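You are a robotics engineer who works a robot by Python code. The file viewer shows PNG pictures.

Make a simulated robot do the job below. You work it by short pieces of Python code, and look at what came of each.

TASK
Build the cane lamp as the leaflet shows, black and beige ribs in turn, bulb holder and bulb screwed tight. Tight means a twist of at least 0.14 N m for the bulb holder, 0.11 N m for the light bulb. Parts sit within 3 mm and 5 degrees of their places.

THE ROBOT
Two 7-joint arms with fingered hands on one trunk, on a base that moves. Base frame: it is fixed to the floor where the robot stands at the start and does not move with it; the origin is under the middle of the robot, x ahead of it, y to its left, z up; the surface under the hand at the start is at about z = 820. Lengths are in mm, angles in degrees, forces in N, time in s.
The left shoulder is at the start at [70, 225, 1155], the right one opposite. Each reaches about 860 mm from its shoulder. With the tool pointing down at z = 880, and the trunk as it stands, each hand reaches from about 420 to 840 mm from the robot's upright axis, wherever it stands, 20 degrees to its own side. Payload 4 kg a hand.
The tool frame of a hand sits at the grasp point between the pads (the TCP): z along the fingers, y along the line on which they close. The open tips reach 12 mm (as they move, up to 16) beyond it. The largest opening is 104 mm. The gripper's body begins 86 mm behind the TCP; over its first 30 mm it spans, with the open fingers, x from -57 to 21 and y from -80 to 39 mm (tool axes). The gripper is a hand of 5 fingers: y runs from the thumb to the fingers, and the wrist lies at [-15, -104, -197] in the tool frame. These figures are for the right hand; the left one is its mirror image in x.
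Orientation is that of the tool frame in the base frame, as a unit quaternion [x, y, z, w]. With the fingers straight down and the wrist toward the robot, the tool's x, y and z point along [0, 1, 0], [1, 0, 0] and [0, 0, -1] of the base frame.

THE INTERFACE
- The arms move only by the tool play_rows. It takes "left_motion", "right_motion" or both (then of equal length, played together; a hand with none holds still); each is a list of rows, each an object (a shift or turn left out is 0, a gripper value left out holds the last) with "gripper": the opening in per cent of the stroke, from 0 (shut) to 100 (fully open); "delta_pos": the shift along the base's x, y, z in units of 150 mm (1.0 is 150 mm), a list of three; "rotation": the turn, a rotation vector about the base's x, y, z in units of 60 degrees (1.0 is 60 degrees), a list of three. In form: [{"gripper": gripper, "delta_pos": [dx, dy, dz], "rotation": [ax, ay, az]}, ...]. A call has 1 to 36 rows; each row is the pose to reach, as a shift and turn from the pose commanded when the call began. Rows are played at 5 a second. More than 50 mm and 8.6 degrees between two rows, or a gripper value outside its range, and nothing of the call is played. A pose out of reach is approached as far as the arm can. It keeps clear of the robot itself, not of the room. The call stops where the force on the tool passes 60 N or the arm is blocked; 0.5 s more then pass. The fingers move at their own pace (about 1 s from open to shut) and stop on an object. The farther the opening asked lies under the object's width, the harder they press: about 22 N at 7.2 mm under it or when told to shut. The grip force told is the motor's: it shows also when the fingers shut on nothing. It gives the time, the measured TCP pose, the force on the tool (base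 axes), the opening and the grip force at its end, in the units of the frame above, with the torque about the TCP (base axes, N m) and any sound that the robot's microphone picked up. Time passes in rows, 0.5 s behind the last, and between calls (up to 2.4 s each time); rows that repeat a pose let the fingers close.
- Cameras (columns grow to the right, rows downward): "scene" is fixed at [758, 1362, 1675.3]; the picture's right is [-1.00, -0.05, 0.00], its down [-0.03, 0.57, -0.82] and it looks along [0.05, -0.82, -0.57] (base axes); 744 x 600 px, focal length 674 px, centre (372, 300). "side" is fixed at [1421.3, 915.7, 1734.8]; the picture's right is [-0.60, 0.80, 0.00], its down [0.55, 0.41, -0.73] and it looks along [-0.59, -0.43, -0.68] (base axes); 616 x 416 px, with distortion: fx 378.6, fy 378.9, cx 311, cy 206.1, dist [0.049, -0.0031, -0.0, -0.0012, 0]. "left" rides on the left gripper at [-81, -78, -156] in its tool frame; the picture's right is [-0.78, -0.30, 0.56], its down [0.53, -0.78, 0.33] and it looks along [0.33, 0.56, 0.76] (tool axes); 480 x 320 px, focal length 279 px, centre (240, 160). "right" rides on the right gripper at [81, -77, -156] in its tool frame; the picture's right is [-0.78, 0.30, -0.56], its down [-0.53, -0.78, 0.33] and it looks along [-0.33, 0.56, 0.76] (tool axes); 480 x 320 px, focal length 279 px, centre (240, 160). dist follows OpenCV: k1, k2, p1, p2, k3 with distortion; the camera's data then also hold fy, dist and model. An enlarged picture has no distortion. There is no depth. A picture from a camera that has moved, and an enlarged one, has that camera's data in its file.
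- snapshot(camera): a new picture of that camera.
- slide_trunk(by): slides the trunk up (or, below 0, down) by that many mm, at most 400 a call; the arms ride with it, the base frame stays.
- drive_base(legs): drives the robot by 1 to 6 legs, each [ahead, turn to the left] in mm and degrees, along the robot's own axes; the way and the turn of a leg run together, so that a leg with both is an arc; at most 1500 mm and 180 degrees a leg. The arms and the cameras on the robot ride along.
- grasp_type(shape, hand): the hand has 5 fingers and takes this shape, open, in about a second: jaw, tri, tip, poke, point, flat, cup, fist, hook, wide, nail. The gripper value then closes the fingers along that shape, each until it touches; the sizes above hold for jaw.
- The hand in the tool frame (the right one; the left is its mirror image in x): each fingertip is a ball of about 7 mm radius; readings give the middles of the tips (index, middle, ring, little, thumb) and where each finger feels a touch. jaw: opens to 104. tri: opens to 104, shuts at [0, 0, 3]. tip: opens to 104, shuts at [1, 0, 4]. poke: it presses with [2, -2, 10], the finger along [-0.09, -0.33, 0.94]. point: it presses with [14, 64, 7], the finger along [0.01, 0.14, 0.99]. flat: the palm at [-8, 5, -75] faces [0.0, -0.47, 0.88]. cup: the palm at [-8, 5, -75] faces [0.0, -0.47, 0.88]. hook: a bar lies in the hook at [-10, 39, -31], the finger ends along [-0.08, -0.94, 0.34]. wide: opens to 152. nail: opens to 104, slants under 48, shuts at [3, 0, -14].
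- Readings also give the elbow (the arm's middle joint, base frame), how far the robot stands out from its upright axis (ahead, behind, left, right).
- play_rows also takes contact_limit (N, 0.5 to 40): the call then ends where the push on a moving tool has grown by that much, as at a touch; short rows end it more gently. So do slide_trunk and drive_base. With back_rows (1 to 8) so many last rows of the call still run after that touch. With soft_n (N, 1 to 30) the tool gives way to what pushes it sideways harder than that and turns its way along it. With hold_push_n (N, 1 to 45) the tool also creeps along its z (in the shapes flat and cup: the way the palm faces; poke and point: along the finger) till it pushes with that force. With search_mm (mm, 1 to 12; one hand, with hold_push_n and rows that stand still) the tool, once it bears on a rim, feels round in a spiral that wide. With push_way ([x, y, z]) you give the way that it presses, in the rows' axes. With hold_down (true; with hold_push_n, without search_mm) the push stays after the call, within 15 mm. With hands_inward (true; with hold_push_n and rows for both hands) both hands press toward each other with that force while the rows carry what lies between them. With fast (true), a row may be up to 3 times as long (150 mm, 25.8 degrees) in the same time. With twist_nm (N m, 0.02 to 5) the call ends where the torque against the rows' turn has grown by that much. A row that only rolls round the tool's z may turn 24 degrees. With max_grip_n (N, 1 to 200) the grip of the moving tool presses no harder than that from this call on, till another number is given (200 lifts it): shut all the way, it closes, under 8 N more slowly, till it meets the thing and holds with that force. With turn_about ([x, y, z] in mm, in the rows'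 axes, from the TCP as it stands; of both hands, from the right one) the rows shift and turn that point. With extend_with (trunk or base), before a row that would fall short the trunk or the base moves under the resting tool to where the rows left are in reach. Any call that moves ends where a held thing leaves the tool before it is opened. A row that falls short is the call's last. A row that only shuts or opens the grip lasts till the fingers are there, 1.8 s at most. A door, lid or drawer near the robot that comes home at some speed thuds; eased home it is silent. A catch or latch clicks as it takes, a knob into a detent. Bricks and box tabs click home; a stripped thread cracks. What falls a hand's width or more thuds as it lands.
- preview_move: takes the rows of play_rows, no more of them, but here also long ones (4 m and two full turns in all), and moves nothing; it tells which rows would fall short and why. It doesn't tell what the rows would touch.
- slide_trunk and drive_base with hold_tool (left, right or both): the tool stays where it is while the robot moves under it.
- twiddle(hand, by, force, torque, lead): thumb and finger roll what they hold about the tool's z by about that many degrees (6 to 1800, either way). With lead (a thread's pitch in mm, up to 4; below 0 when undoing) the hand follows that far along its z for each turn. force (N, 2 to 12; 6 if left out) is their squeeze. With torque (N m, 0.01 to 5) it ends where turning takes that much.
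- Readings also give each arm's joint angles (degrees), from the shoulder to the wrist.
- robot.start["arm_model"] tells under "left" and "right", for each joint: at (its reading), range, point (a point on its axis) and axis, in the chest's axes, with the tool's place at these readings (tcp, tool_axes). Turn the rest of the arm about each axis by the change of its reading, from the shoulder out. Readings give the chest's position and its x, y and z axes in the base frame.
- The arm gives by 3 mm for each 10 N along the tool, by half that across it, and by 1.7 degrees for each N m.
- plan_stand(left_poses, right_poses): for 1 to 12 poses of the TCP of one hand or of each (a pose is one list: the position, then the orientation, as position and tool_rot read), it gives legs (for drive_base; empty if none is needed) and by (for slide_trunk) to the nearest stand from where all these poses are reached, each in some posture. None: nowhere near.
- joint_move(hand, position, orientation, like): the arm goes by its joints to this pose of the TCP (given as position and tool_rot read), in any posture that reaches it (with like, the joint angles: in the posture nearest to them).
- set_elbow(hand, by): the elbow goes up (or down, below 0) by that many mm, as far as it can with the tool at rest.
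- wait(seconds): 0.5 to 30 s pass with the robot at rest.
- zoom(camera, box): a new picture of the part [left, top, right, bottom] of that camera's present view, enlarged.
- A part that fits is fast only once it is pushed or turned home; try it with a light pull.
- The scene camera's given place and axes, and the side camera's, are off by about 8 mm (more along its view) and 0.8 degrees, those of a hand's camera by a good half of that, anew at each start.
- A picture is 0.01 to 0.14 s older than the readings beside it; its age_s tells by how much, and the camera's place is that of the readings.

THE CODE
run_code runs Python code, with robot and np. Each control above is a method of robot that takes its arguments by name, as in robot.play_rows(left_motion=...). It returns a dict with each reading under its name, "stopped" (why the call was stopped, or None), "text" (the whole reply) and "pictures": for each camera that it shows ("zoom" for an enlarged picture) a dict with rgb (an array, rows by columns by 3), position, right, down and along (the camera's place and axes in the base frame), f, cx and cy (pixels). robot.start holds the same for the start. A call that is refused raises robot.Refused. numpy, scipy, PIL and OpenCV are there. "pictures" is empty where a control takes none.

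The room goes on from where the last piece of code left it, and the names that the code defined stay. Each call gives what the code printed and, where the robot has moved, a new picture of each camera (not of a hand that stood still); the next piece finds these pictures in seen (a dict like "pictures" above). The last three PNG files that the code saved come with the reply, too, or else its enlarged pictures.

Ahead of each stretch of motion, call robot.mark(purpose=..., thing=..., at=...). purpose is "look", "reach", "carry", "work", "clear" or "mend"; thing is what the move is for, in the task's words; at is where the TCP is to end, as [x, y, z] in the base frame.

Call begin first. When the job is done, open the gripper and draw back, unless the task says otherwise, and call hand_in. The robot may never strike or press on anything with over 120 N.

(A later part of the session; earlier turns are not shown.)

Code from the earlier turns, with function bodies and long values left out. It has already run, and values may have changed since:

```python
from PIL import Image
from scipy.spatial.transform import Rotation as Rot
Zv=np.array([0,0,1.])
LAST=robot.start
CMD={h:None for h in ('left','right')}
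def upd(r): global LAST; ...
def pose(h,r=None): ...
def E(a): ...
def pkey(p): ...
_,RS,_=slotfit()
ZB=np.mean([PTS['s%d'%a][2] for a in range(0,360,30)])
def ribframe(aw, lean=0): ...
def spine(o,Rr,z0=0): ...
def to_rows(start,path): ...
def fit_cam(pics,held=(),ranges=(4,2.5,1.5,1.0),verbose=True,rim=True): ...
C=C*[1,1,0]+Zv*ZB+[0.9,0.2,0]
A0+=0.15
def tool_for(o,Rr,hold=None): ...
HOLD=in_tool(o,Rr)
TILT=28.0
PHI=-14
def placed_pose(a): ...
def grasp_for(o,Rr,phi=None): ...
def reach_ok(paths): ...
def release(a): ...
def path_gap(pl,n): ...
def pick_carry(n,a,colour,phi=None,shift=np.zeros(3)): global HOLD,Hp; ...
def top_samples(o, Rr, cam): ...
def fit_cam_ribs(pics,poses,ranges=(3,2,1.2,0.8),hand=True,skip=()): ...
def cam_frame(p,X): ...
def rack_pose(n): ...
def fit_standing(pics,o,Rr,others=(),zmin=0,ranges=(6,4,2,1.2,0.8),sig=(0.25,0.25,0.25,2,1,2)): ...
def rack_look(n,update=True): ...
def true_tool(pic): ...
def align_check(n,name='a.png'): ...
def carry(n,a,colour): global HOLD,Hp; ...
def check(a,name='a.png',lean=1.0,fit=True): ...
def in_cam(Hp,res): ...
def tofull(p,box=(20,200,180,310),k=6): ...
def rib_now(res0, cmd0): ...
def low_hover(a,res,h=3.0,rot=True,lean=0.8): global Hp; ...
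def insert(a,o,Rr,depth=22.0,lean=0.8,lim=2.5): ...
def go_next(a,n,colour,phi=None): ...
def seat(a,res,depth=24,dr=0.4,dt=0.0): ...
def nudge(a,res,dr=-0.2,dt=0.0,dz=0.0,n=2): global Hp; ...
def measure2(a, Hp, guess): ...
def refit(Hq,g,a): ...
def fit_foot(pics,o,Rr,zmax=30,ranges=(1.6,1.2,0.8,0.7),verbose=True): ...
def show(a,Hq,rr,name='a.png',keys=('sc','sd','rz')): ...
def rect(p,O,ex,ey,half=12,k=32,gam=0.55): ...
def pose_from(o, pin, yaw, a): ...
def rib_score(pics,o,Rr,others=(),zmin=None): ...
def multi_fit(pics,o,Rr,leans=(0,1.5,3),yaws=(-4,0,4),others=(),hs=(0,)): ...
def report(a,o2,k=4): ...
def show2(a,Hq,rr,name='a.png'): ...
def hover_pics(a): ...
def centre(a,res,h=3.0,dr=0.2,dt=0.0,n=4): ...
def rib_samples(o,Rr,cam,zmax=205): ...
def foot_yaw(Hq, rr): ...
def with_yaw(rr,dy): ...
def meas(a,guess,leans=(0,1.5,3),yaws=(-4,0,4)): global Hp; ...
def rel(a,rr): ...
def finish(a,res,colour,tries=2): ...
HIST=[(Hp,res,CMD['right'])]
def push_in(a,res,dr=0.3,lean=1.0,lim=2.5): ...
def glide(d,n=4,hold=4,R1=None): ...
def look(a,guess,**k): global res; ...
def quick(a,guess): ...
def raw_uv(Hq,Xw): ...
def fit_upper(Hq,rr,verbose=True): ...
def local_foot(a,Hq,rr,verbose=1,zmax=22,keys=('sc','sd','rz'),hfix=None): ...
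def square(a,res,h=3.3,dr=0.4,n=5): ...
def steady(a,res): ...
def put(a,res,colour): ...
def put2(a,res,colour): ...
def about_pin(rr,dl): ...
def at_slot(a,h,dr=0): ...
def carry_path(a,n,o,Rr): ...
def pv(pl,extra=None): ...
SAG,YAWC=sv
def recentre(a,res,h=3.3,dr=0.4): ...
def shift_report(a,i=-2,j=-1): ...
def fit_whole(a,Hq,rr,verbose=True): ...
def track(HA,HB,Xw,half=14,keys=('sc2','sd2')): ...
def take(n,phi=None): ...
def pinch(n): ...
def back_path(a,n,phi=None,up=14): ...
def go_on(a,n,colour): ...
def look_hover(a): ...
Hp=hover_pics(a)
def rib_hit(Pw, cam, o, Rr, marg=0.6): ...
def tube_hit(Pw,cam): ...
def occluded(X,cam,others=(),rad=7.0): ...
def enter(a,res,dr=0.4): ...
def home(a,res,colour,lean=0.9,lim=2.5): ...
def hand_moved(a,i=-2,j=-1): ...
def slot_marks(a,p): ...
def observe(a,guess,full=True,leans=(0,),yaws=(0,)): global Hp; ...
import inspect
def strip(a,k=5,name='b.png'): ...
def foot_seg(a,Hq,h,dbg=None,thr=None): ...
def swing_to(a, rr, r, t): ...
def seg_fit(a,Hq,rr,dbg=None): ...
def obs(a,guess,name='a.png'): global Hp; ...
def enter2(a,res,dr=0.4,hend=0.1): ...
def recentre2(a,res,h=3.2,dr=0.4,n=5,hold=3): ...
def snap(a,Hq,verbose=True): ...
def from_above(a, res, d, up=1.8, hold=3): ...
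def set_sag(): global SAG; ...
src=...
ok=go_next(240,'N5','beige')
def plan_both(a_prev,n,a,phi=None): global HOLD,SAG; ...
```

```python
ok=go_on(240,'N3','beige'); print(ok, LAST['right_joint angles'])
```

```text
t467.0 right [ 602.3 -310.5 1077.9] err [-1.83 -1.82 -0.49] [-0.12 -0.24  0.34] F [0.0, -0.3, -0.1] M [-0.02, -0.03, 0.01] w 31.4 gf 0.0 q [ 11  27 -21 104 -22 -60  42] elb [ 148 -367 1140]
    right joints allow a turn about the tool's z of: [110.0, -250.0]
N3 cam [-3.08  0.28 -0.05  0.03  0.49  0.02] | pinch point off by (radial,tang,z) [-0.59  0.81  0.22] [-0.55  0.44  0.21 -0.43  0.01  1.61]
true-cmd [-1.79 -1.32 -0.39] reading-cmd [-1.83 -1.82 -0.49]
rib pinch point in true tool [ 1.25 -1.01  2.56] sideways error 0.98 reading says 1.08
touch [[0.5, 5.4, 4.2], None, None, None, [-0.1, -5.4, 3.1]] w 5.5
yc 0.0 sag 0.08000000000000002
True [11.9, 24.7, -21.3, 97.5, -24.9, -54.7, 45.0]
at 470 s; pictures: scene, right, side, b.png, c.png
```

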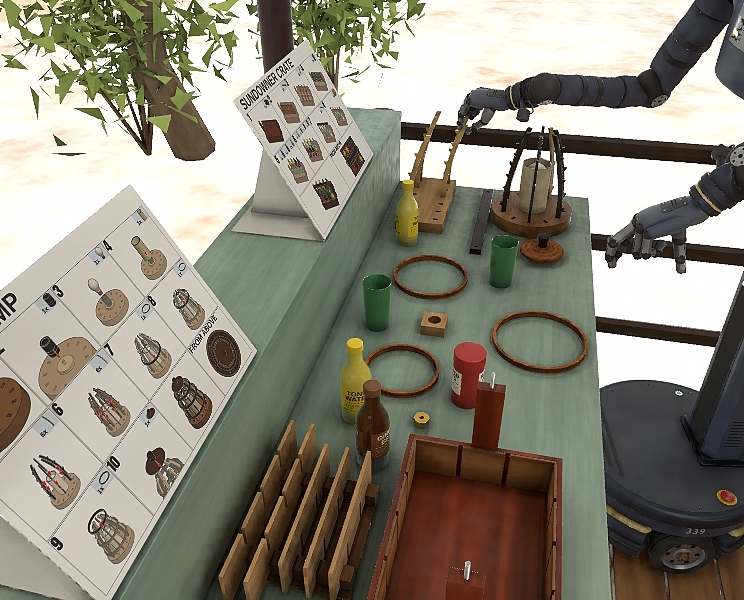

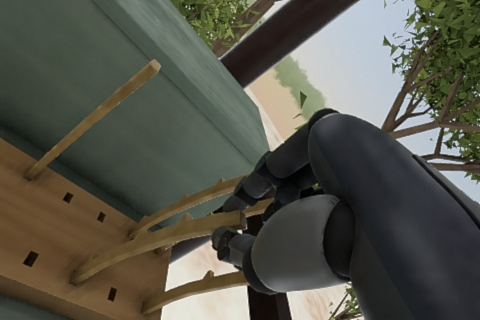

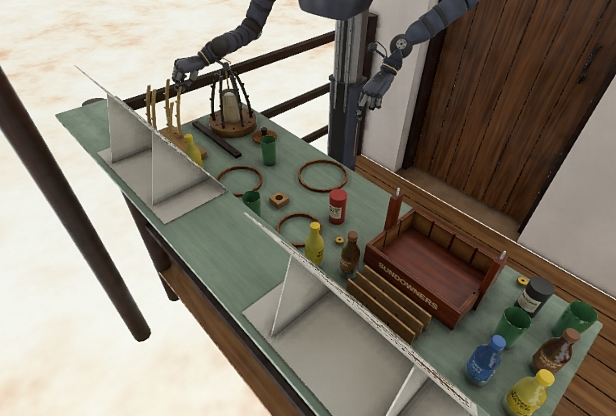

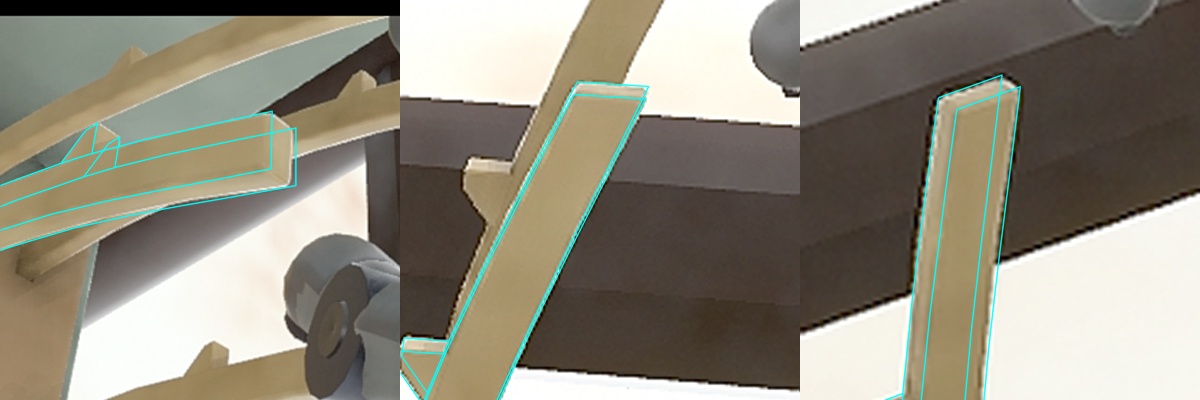

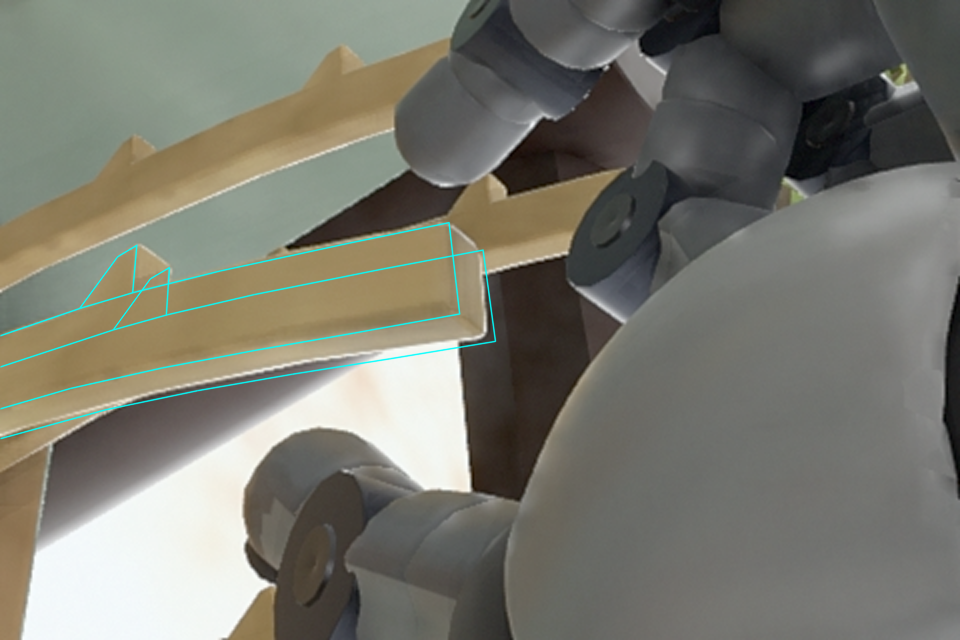

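```python
def look_hover(a):
    upd(robot.wait(seconds=1.0))
    p,R=pose('right'); rr=observe(a,about_pin((p+R@HOLD[0],R@HOLD[1]),SAG),leans=(0,1.3,2.6,-1.3,-2.6),yaws=(-1,3))
    dbg=[]; r2,s=seg_fit(a,Hp,rr,dbg); print('edge fit',rel(a,rr),'colour fit',rel(a,r2),np.round(s,1) if s else None)
    if dbg: Image.fromarray(dbg[0]).save('b.png')
    return rr
res=carry('N3',-60,'beige'); print(LAST['right_joint angles'])
```

```text
rows 22 gaps (np.float64(36.63327334972105), np.float64(44.2182054944703))
t475.2 right [ 444.6 -306.5 1082.7] err [-1.59 -2.32 -0.66] [-0.2   0.08  0.21] F [-0.2, -0.3, 0.1] M [-0.01, -0.01, 0.0] w 6.2 gf 5.9 q [  11   -1  -16  104  -66 -113   59] elb [ 155 -212 1108]
    right_touch: [[1.0, 6.5, 3.8], -, -, -, [0.0, -5.7, 3.1]]
    right joints allow a turn about the tool's z of: [10.0, -310.0]
base [ 428.71 -250.01  853.32] -12.486092318109396 moved [0.03 0.01 0.  ] res 0.13 [59, 84]
cam [ 0.13 -0.24 -0.12  0.08  0.02 -0.01] res 0.06 [19, 14]
snap [ 0.02 -0.1 ] [ 94. 147.  27.]
381 [ 0.66 -1.87  5.17] [ 0.59  4.31 -2.36]
upper [(132, 6.03), (132, 6.08), (131, 6.03)] expected 6.36
LOCAL 72 [ 0.48 -1.55  6.3 ] ['scene n13 0.10', 'side n13 0.04', 'right n26 -0.04'] | others [-1.55, -1.55, -1.56]
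foot edges (shift,yaw,weight): [(-0.03, 0.4, 25.0), (-0.02, 0.4, 25.0)]
rot [ 0.54  4.31 -2.02]
edge fit [ 0.48 -1.55  6.3 ] colour fit [ 0.55 -1.68  6.3 ] [-4.9  1.8 -0.7  6.5  8.4]
[11.2, -1.2, -15.8, 103.5, -65.8, -113.1, 59.2]
at 476 s; pictures: scene, right, side, a.png, b.png
```

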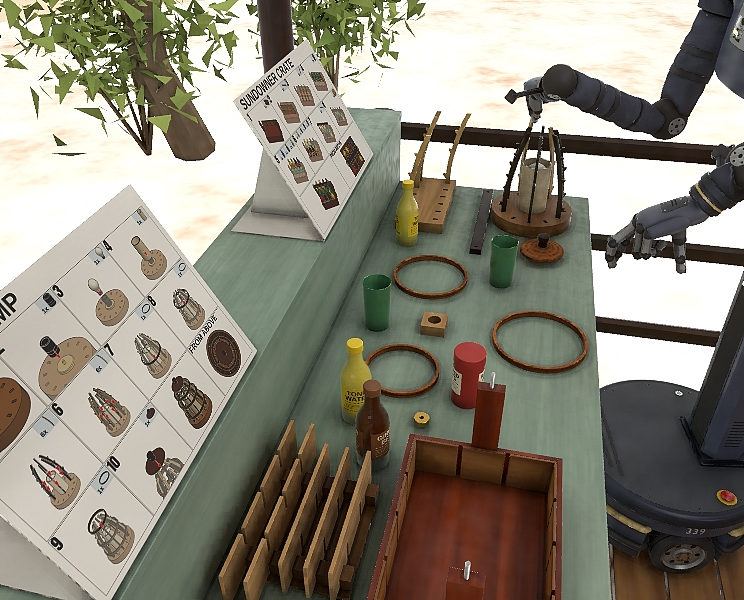

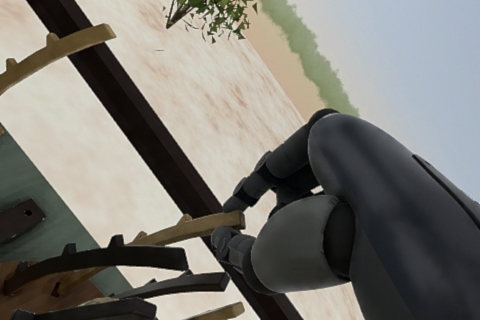

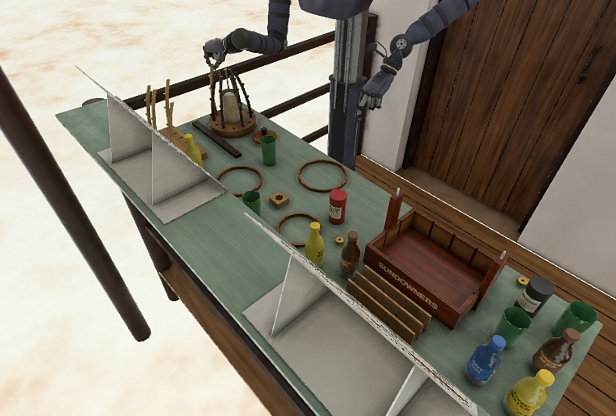

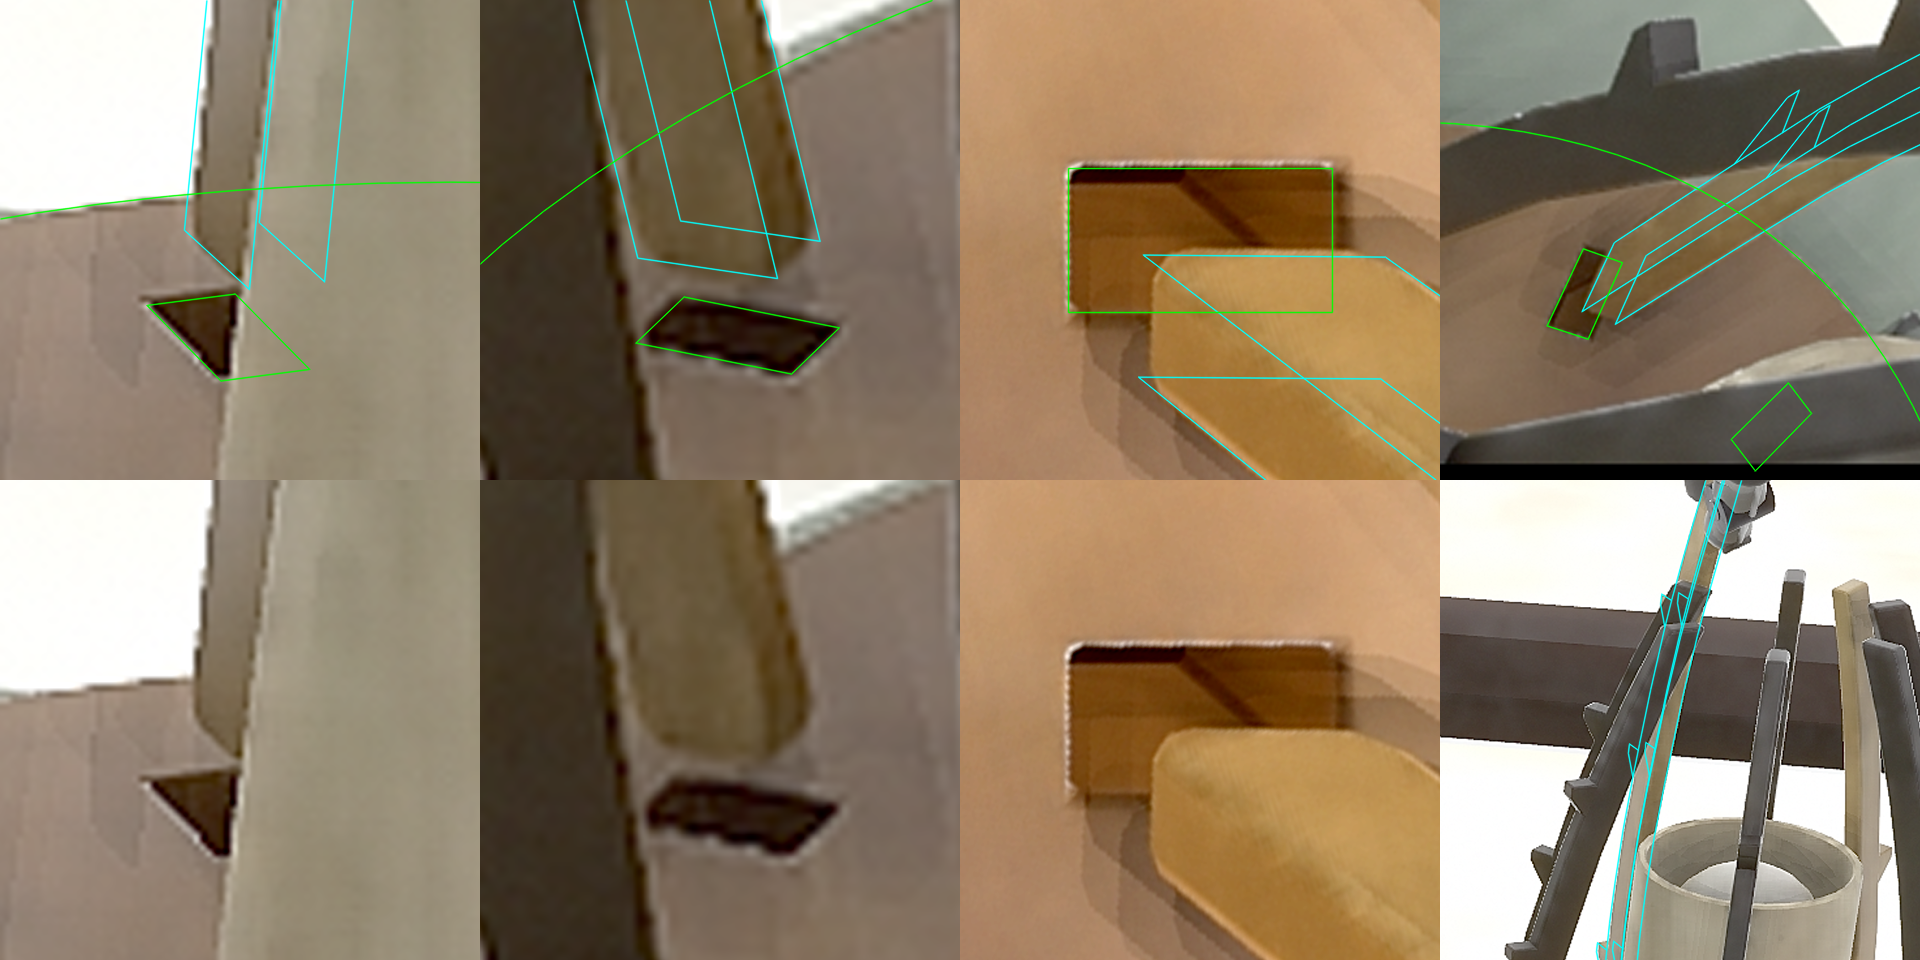

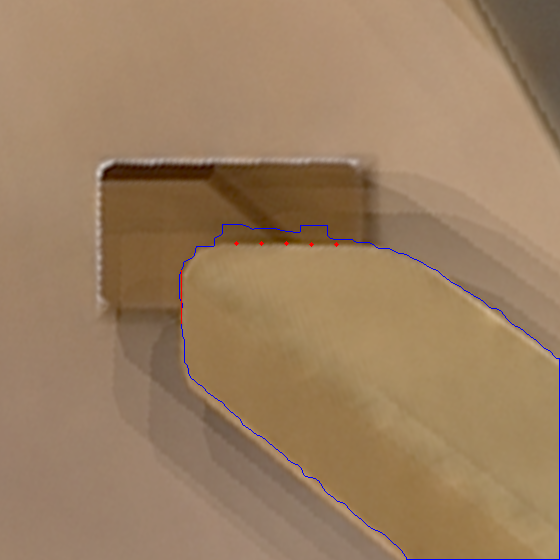

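```python
def aim(a,res,h,dr=0.4,dy=0.,n=5,hold=3):
    cmd0=CMD['right']; p,R=cmd0; hold_=(R.T@(res[0]-p),R.T@res[1])
    tgt=with_yaw((C+E(A0+a)*(RS+dr)+Zv*h,res[1]),dy); t=tool_for(*tgt,hold_)
    glide(t[0]-p,n=n,hold=hold,R1=t[1])
    return obs(a,rib_now(res,cmd0))
def calm(a,res,t=0.5):
    upd(robot.wait(seconds=t)); r2=obs(a,res); m=((res[0]+r2[0])/2,r2[1]); print('mean',np.round(rel(a,m),2),'swing',np.round(rel(a,r2)-rel(a,res),2)); return m
a=-60
res=calm(a,res); res=aim(a,res,4.6,dy=1.6); res=calm(a,res); strip(a,4); print(LAST['right_joint angles'])
```

```text
snap [-0.01 -0.12] [ 91. 134.  26.]
foot edges (shift,yaw,weight): [(-0.01, 0.0, 25.0), (0.03, 0.5, 25.0)]
seg [ 0.58 -0.68  6.43] edge [ 0.42 -1.85  6.38] upper 132 expected h 6.30 s [ -4.9   2.8 -12.5   3.8   0.9] rot [ 0.8  4.3 -2. ]
mean [ 0.53 -1.12  6.37] swing [0.11 0.88 0.14]
snap [-0.04 -0.15] [ 64. 119.  24.]
foot edges (shift,yaw,weight): [(0.17, -0.6, 25.0), (0.03, -0.5, 25.0)]
seg [ 0.32 -0.73  4.02] edge [ 0.18 -0.79  4.05] upper 123 expected h 4.60 s [-5.1  2.7  0.2  6.6  6.1] rot [ 0.4  4.3 -0.4]
snap [0. 0.] [23. 14. 13.]
foot edges (shift,yaw,weight): [(0.28, 4.0, 25.0), (-0.01, -1.4, 25.0)]
seg [1.84 1.78 4.32] edge [1.78 1.53 4.3 ] upper 120 expected h 4.02 s [-3.6  5.2  3.4  6.8  6.6] rot [ 1.   3.9 -0.3]
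mean [1.03 0.45 4.17] swing [1.56 2.42 0.29]
[10.6, -0.9, -16.1, 104.0, -65.2, -112.1, 59.0]
at 479 s; pictures: scene, side, a.png, b.png
```

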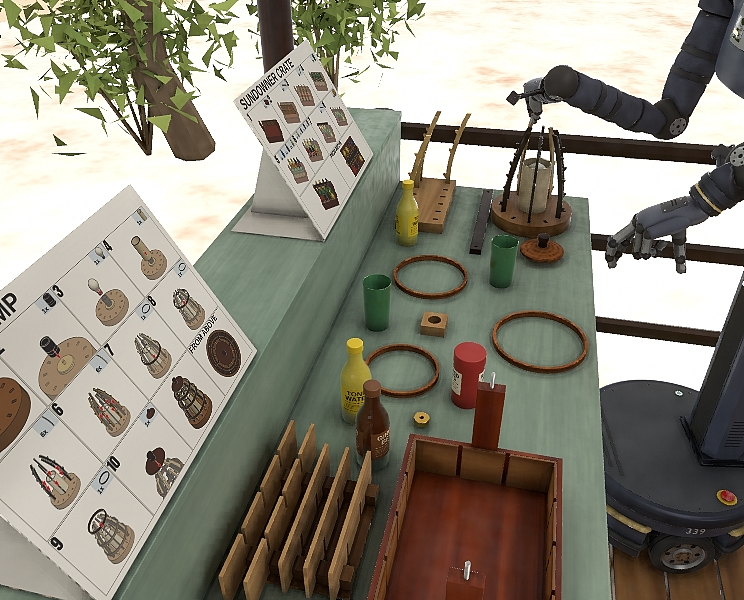

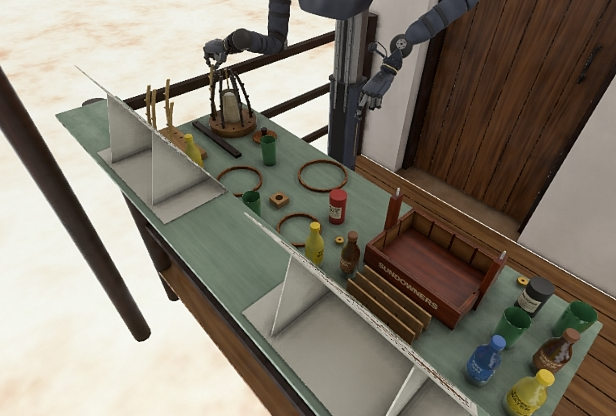

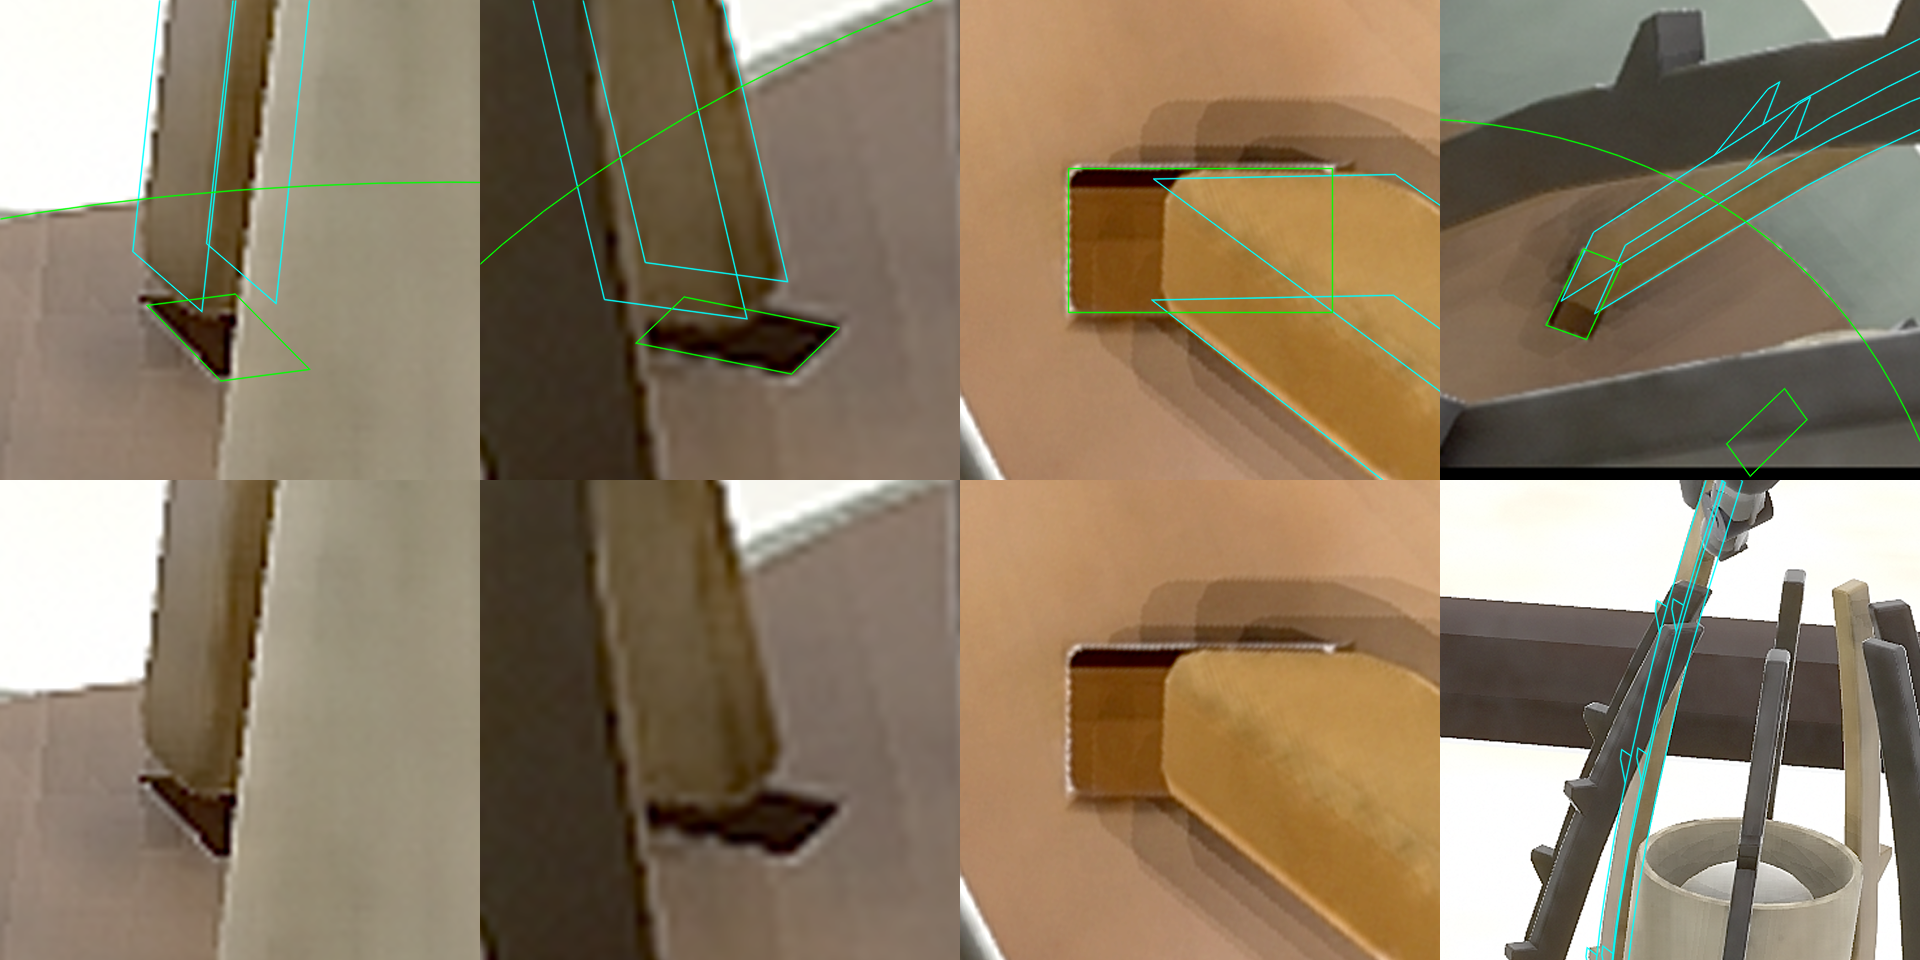

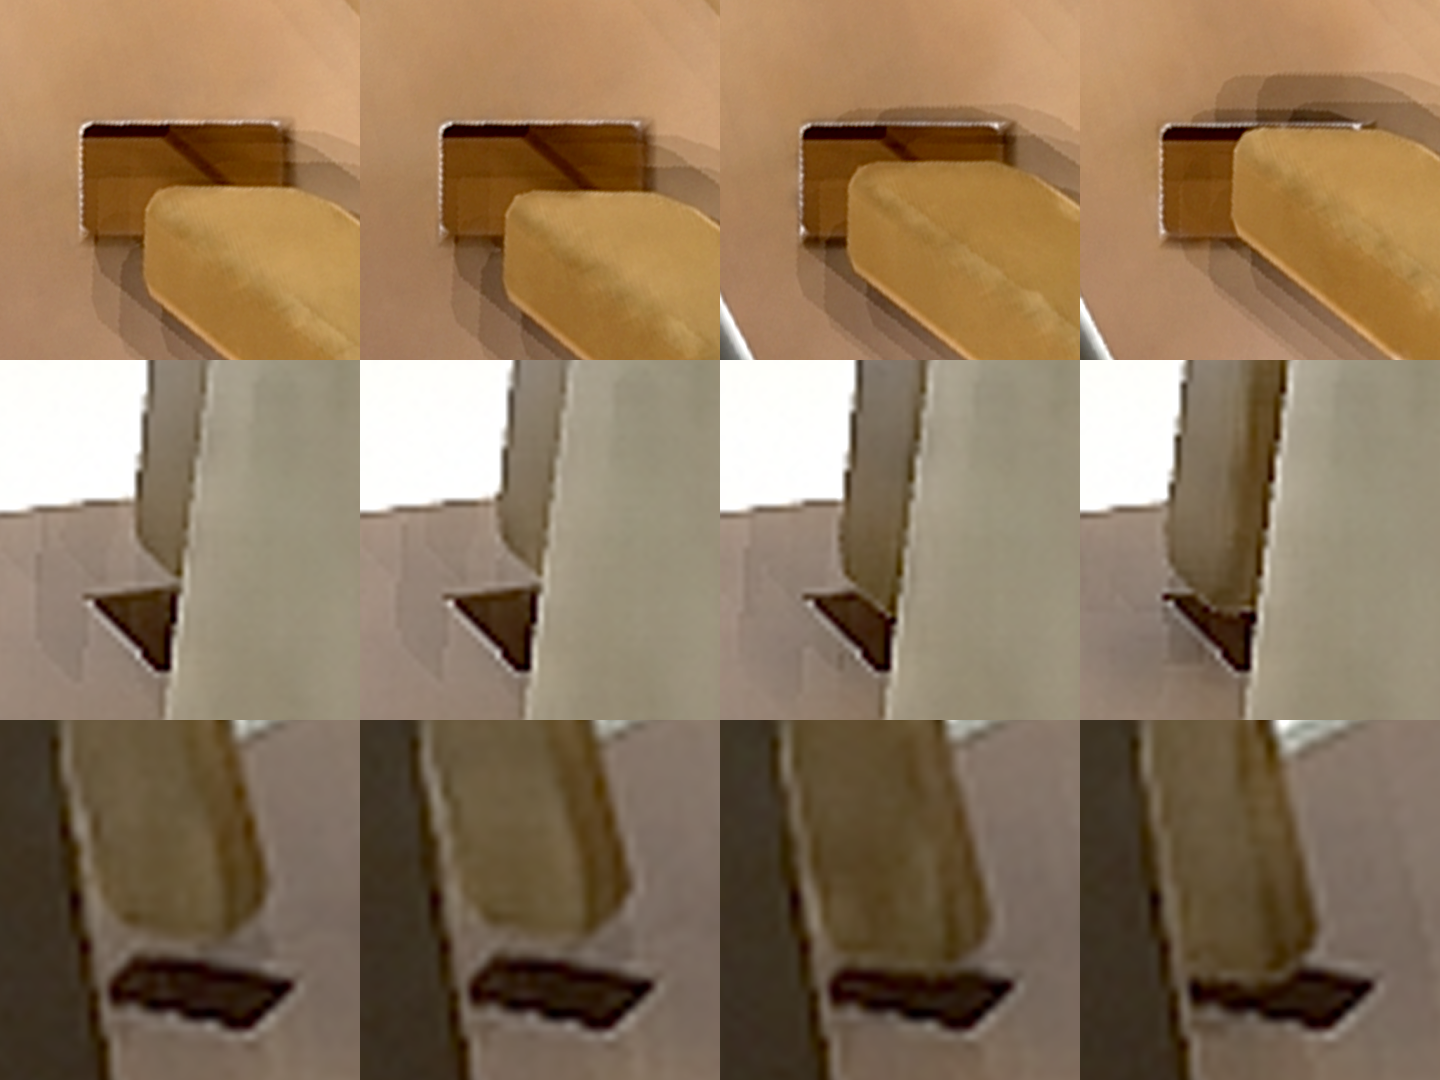

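```python
hand_moved(a)
r_=HIST[-1][1]
for t in (1.2,0.7):
    upd(robot.wait(seconds=t)); r_=obs(a,r_); print(LAST['right_touch'],LAST['right_grip_width'],LAST['right_grasp_force'])
strip(a,4)
```

```text
hand moved [-0.23  0.57  0.18] (0.03) asked [0. 0. 0.]
snap [-0.05 -0.11] [ 46. 101.   5.]
foot edges (shift,yaw,weight): [(0.02, -1.4, 25.0), (0.05, -1.4, 25.0)]
seg [0.4  1.31 4.22] edge [1.66 1.36 4.19] upper 120 expected h 4.32 s [-5.1  4.8  0.6  0.5  9.7] rot [ 0.9  4.2 -0.3]
[[1.0, 5.8, 4.5], None, None, None, [0.8, -5.5, 3.2]] 6.2 6.0
snap [ 0.08 -0.08] [ 46. 114.  10.]
foot edges (shift,yaw,weight): [(0.01, -1.2, 25.0), (0.05, -1.1, 25.0)]
seg [0.32 1.34 4.26] edge [1.63 1.39 4.25] upper 118 expected h 4.22 s [-5.1  4.8  0.6  0.7  8.8] rot [ 0.9  4.3 -0.3]
[[0.5, 6.2, 4.0], None, None, None, [0.5, -6.0, 2.9]] 6.2 5.6
at 481 s; pictures: scene, side, a.png, b.png
```

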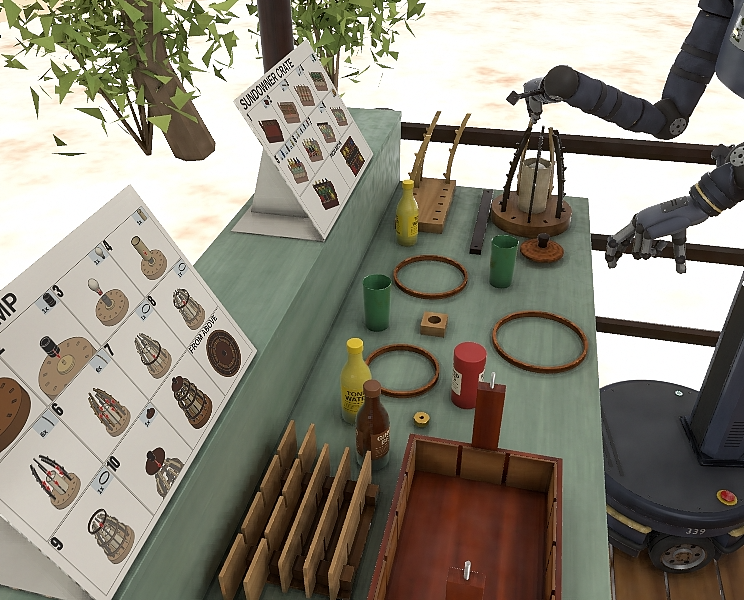

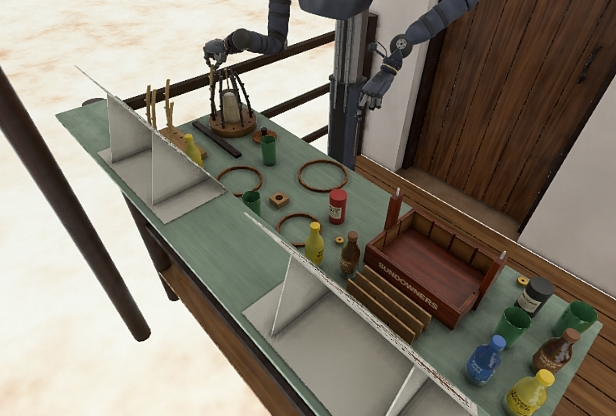

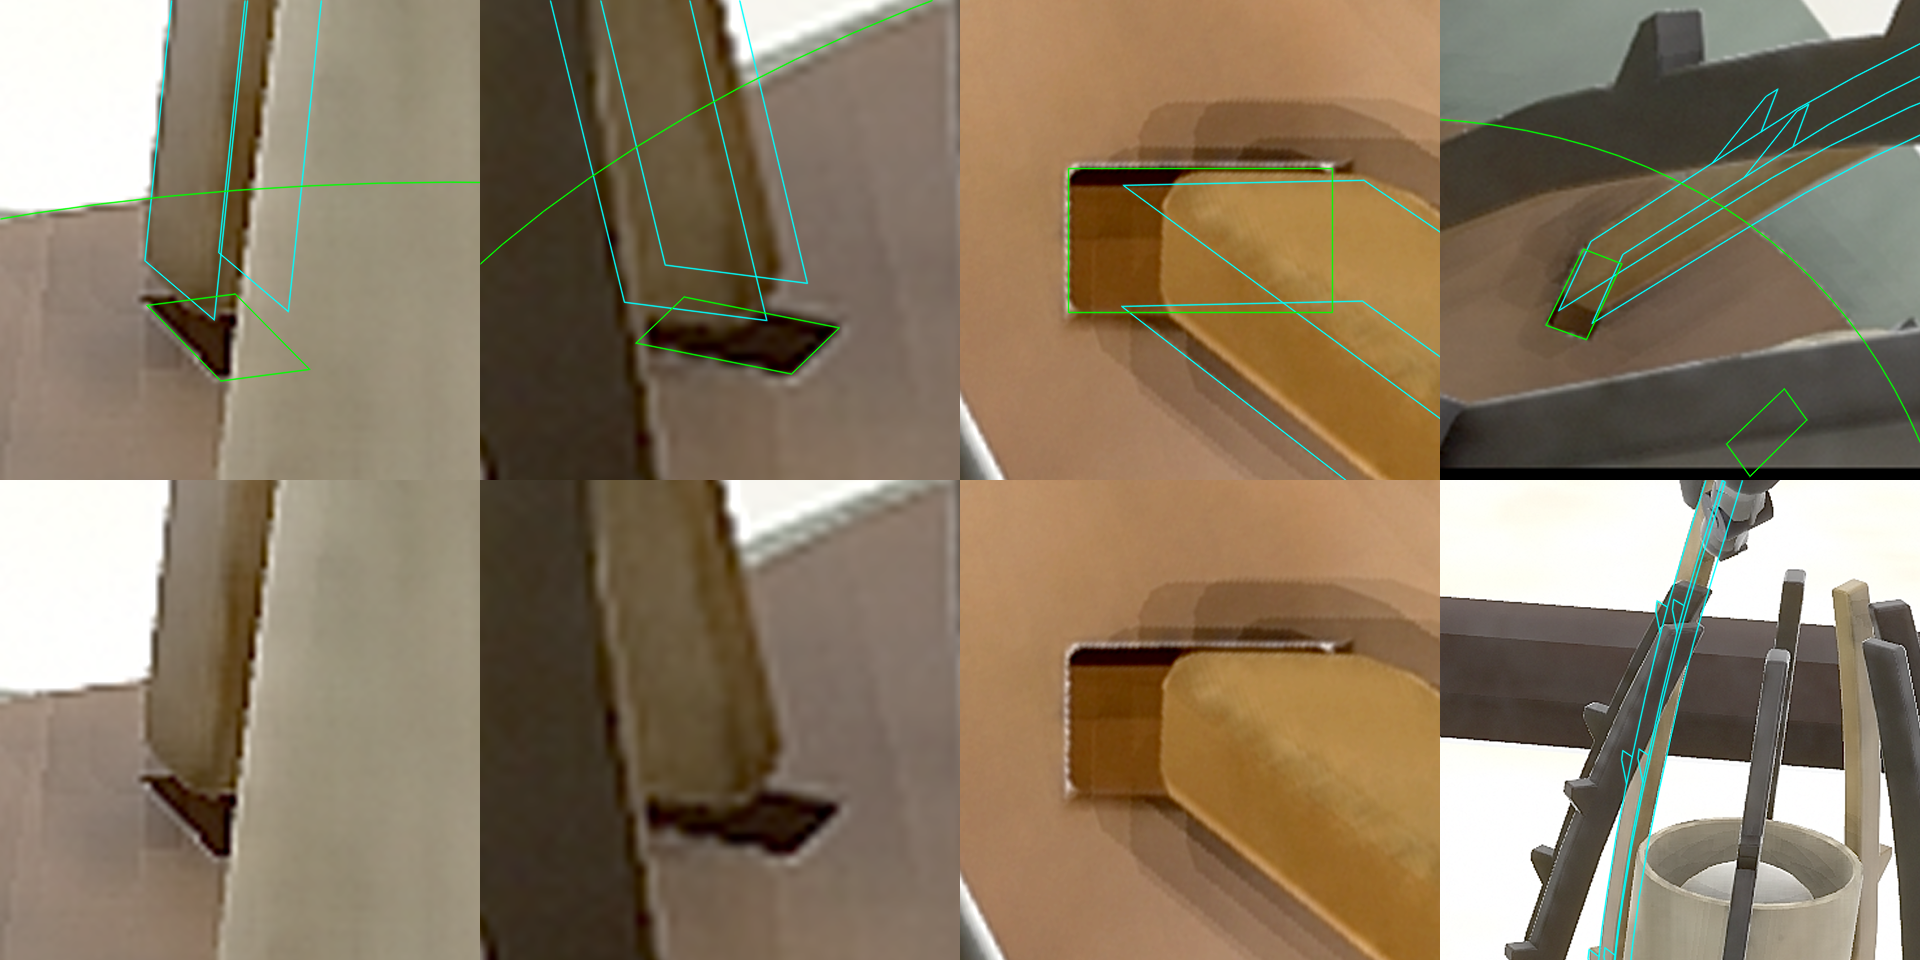

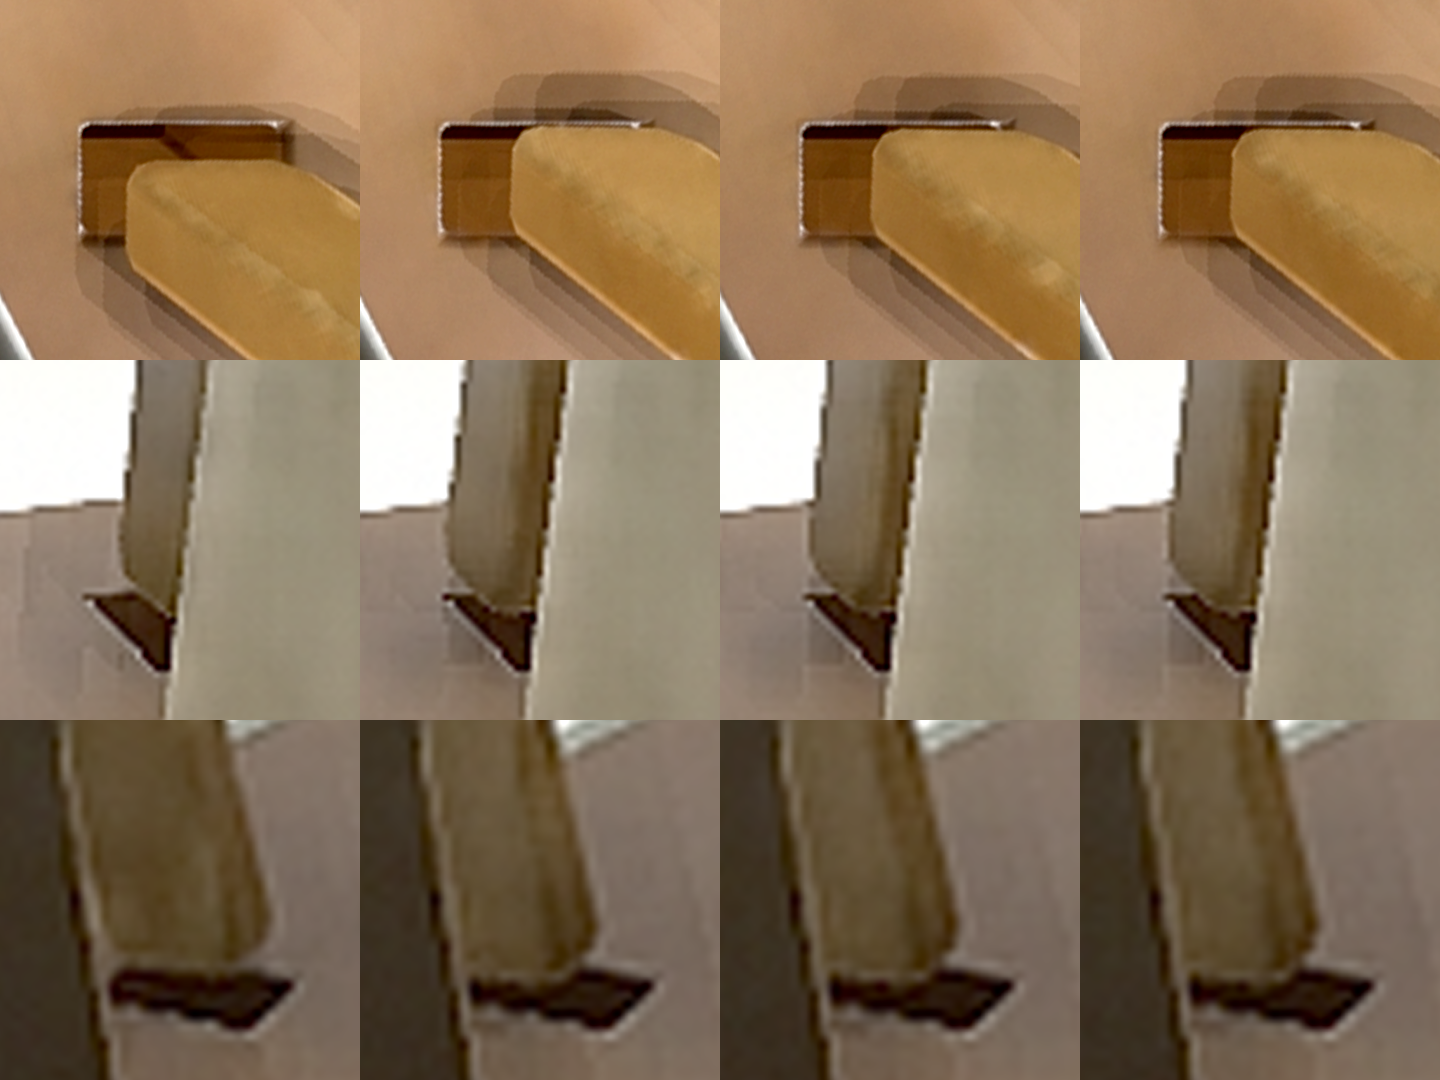

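```python
def obs(a,guess,name='a.png'):
    global Hp
    Hp=hover_pics(a); fit_cam([Hp['rw'],Hp['rz']],[spine(*guess,6)],verbose=False); snap(a,Hp)
    rr,s=seg_fit(a,Hp,guess)
    up=fit_upper(Hp,rr); hu=up[0][1][0][2]+0.3
    if up[0][0]>=80: rr=(rr[0]+Zv*(hu-rr[0][2]),rr[1]); rr,s=seg_fit(a,Hp,rr)
    r3=local_foot(a,Hp,rr,hfix=rr[0][2],verbose=0); fy=foot_yaw(Hp,r3)
    print('seg',np.round(rel(a,rr),2),'edge',np.round(rel(a,r3),2),'upper',int(up[0][0]),'expected h %.2f'%(guess[0][2]-ZB),'s',np.round(s,1) if s else None,'rot',np.round(np.degrees(Rot.from_matrix(ribframe(A0+a).T@rr[1]).as_rotvec()),1))
    e3,e1=rel(a,r3),rel(a,rr)
    if s is None or min(s[3],s[4])<3 or abs(s[2])>7: rr=swing_to(a,rr,e3[0],e3[1])
    elif np.linalg.norm((e3-e1)[:2])<0.9: rr=swing_to(a,rr,*((e3+e1)[:2]/2))
    else: print('FITS DISAGREE')
    show2(a,Hp,rr,name); HIST.append((Hp,rr,CMD['right'])); del HIST[:-6]
    return rr
res=with_yaw(swing_to(a,r_,1.64,1.37),-1.0)
res=aim(a,res,3.2,dr=0.6,n=5,hold=5); res=calm(a,res,0.6); strip(a,4)
```

```text
snap [-0.   -0.04] [ 67. 107.  33.]
foot edges (shift,yaw,weight): [(0.1, -0.5, 25.0), (-0.02, -0.5, 25.0)]
seg [ 0.93 -0.05  3.56] edge [ 0.81 -0.01  3.59] upper 125 expected h 3.20 s [-4.5  3.4 -0.8  6.1  9.3] rot [ 1.1  3.8 -1.3]
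snap [ 0.14 -0.05] [ 75. 105.  31.]
foot edges (shift,yaw,weight): [(0.0, 0.9, 25.0), (-0.1, 4.7, 25.0)]
seg [-2.67 -1.99  3.38] edge [-2.66 -1.9   3.43] upper 126 expected h 3.55 s [-8.1  1.5  1.3 10.8  6.9] rot [ 0.6  4.8 -1.4]
mean [-0.9  -0.99  3.47] swing [-3.53 -1.92 -0.17]
at 484 s; pictures: scene, side, a.png, b.png
```

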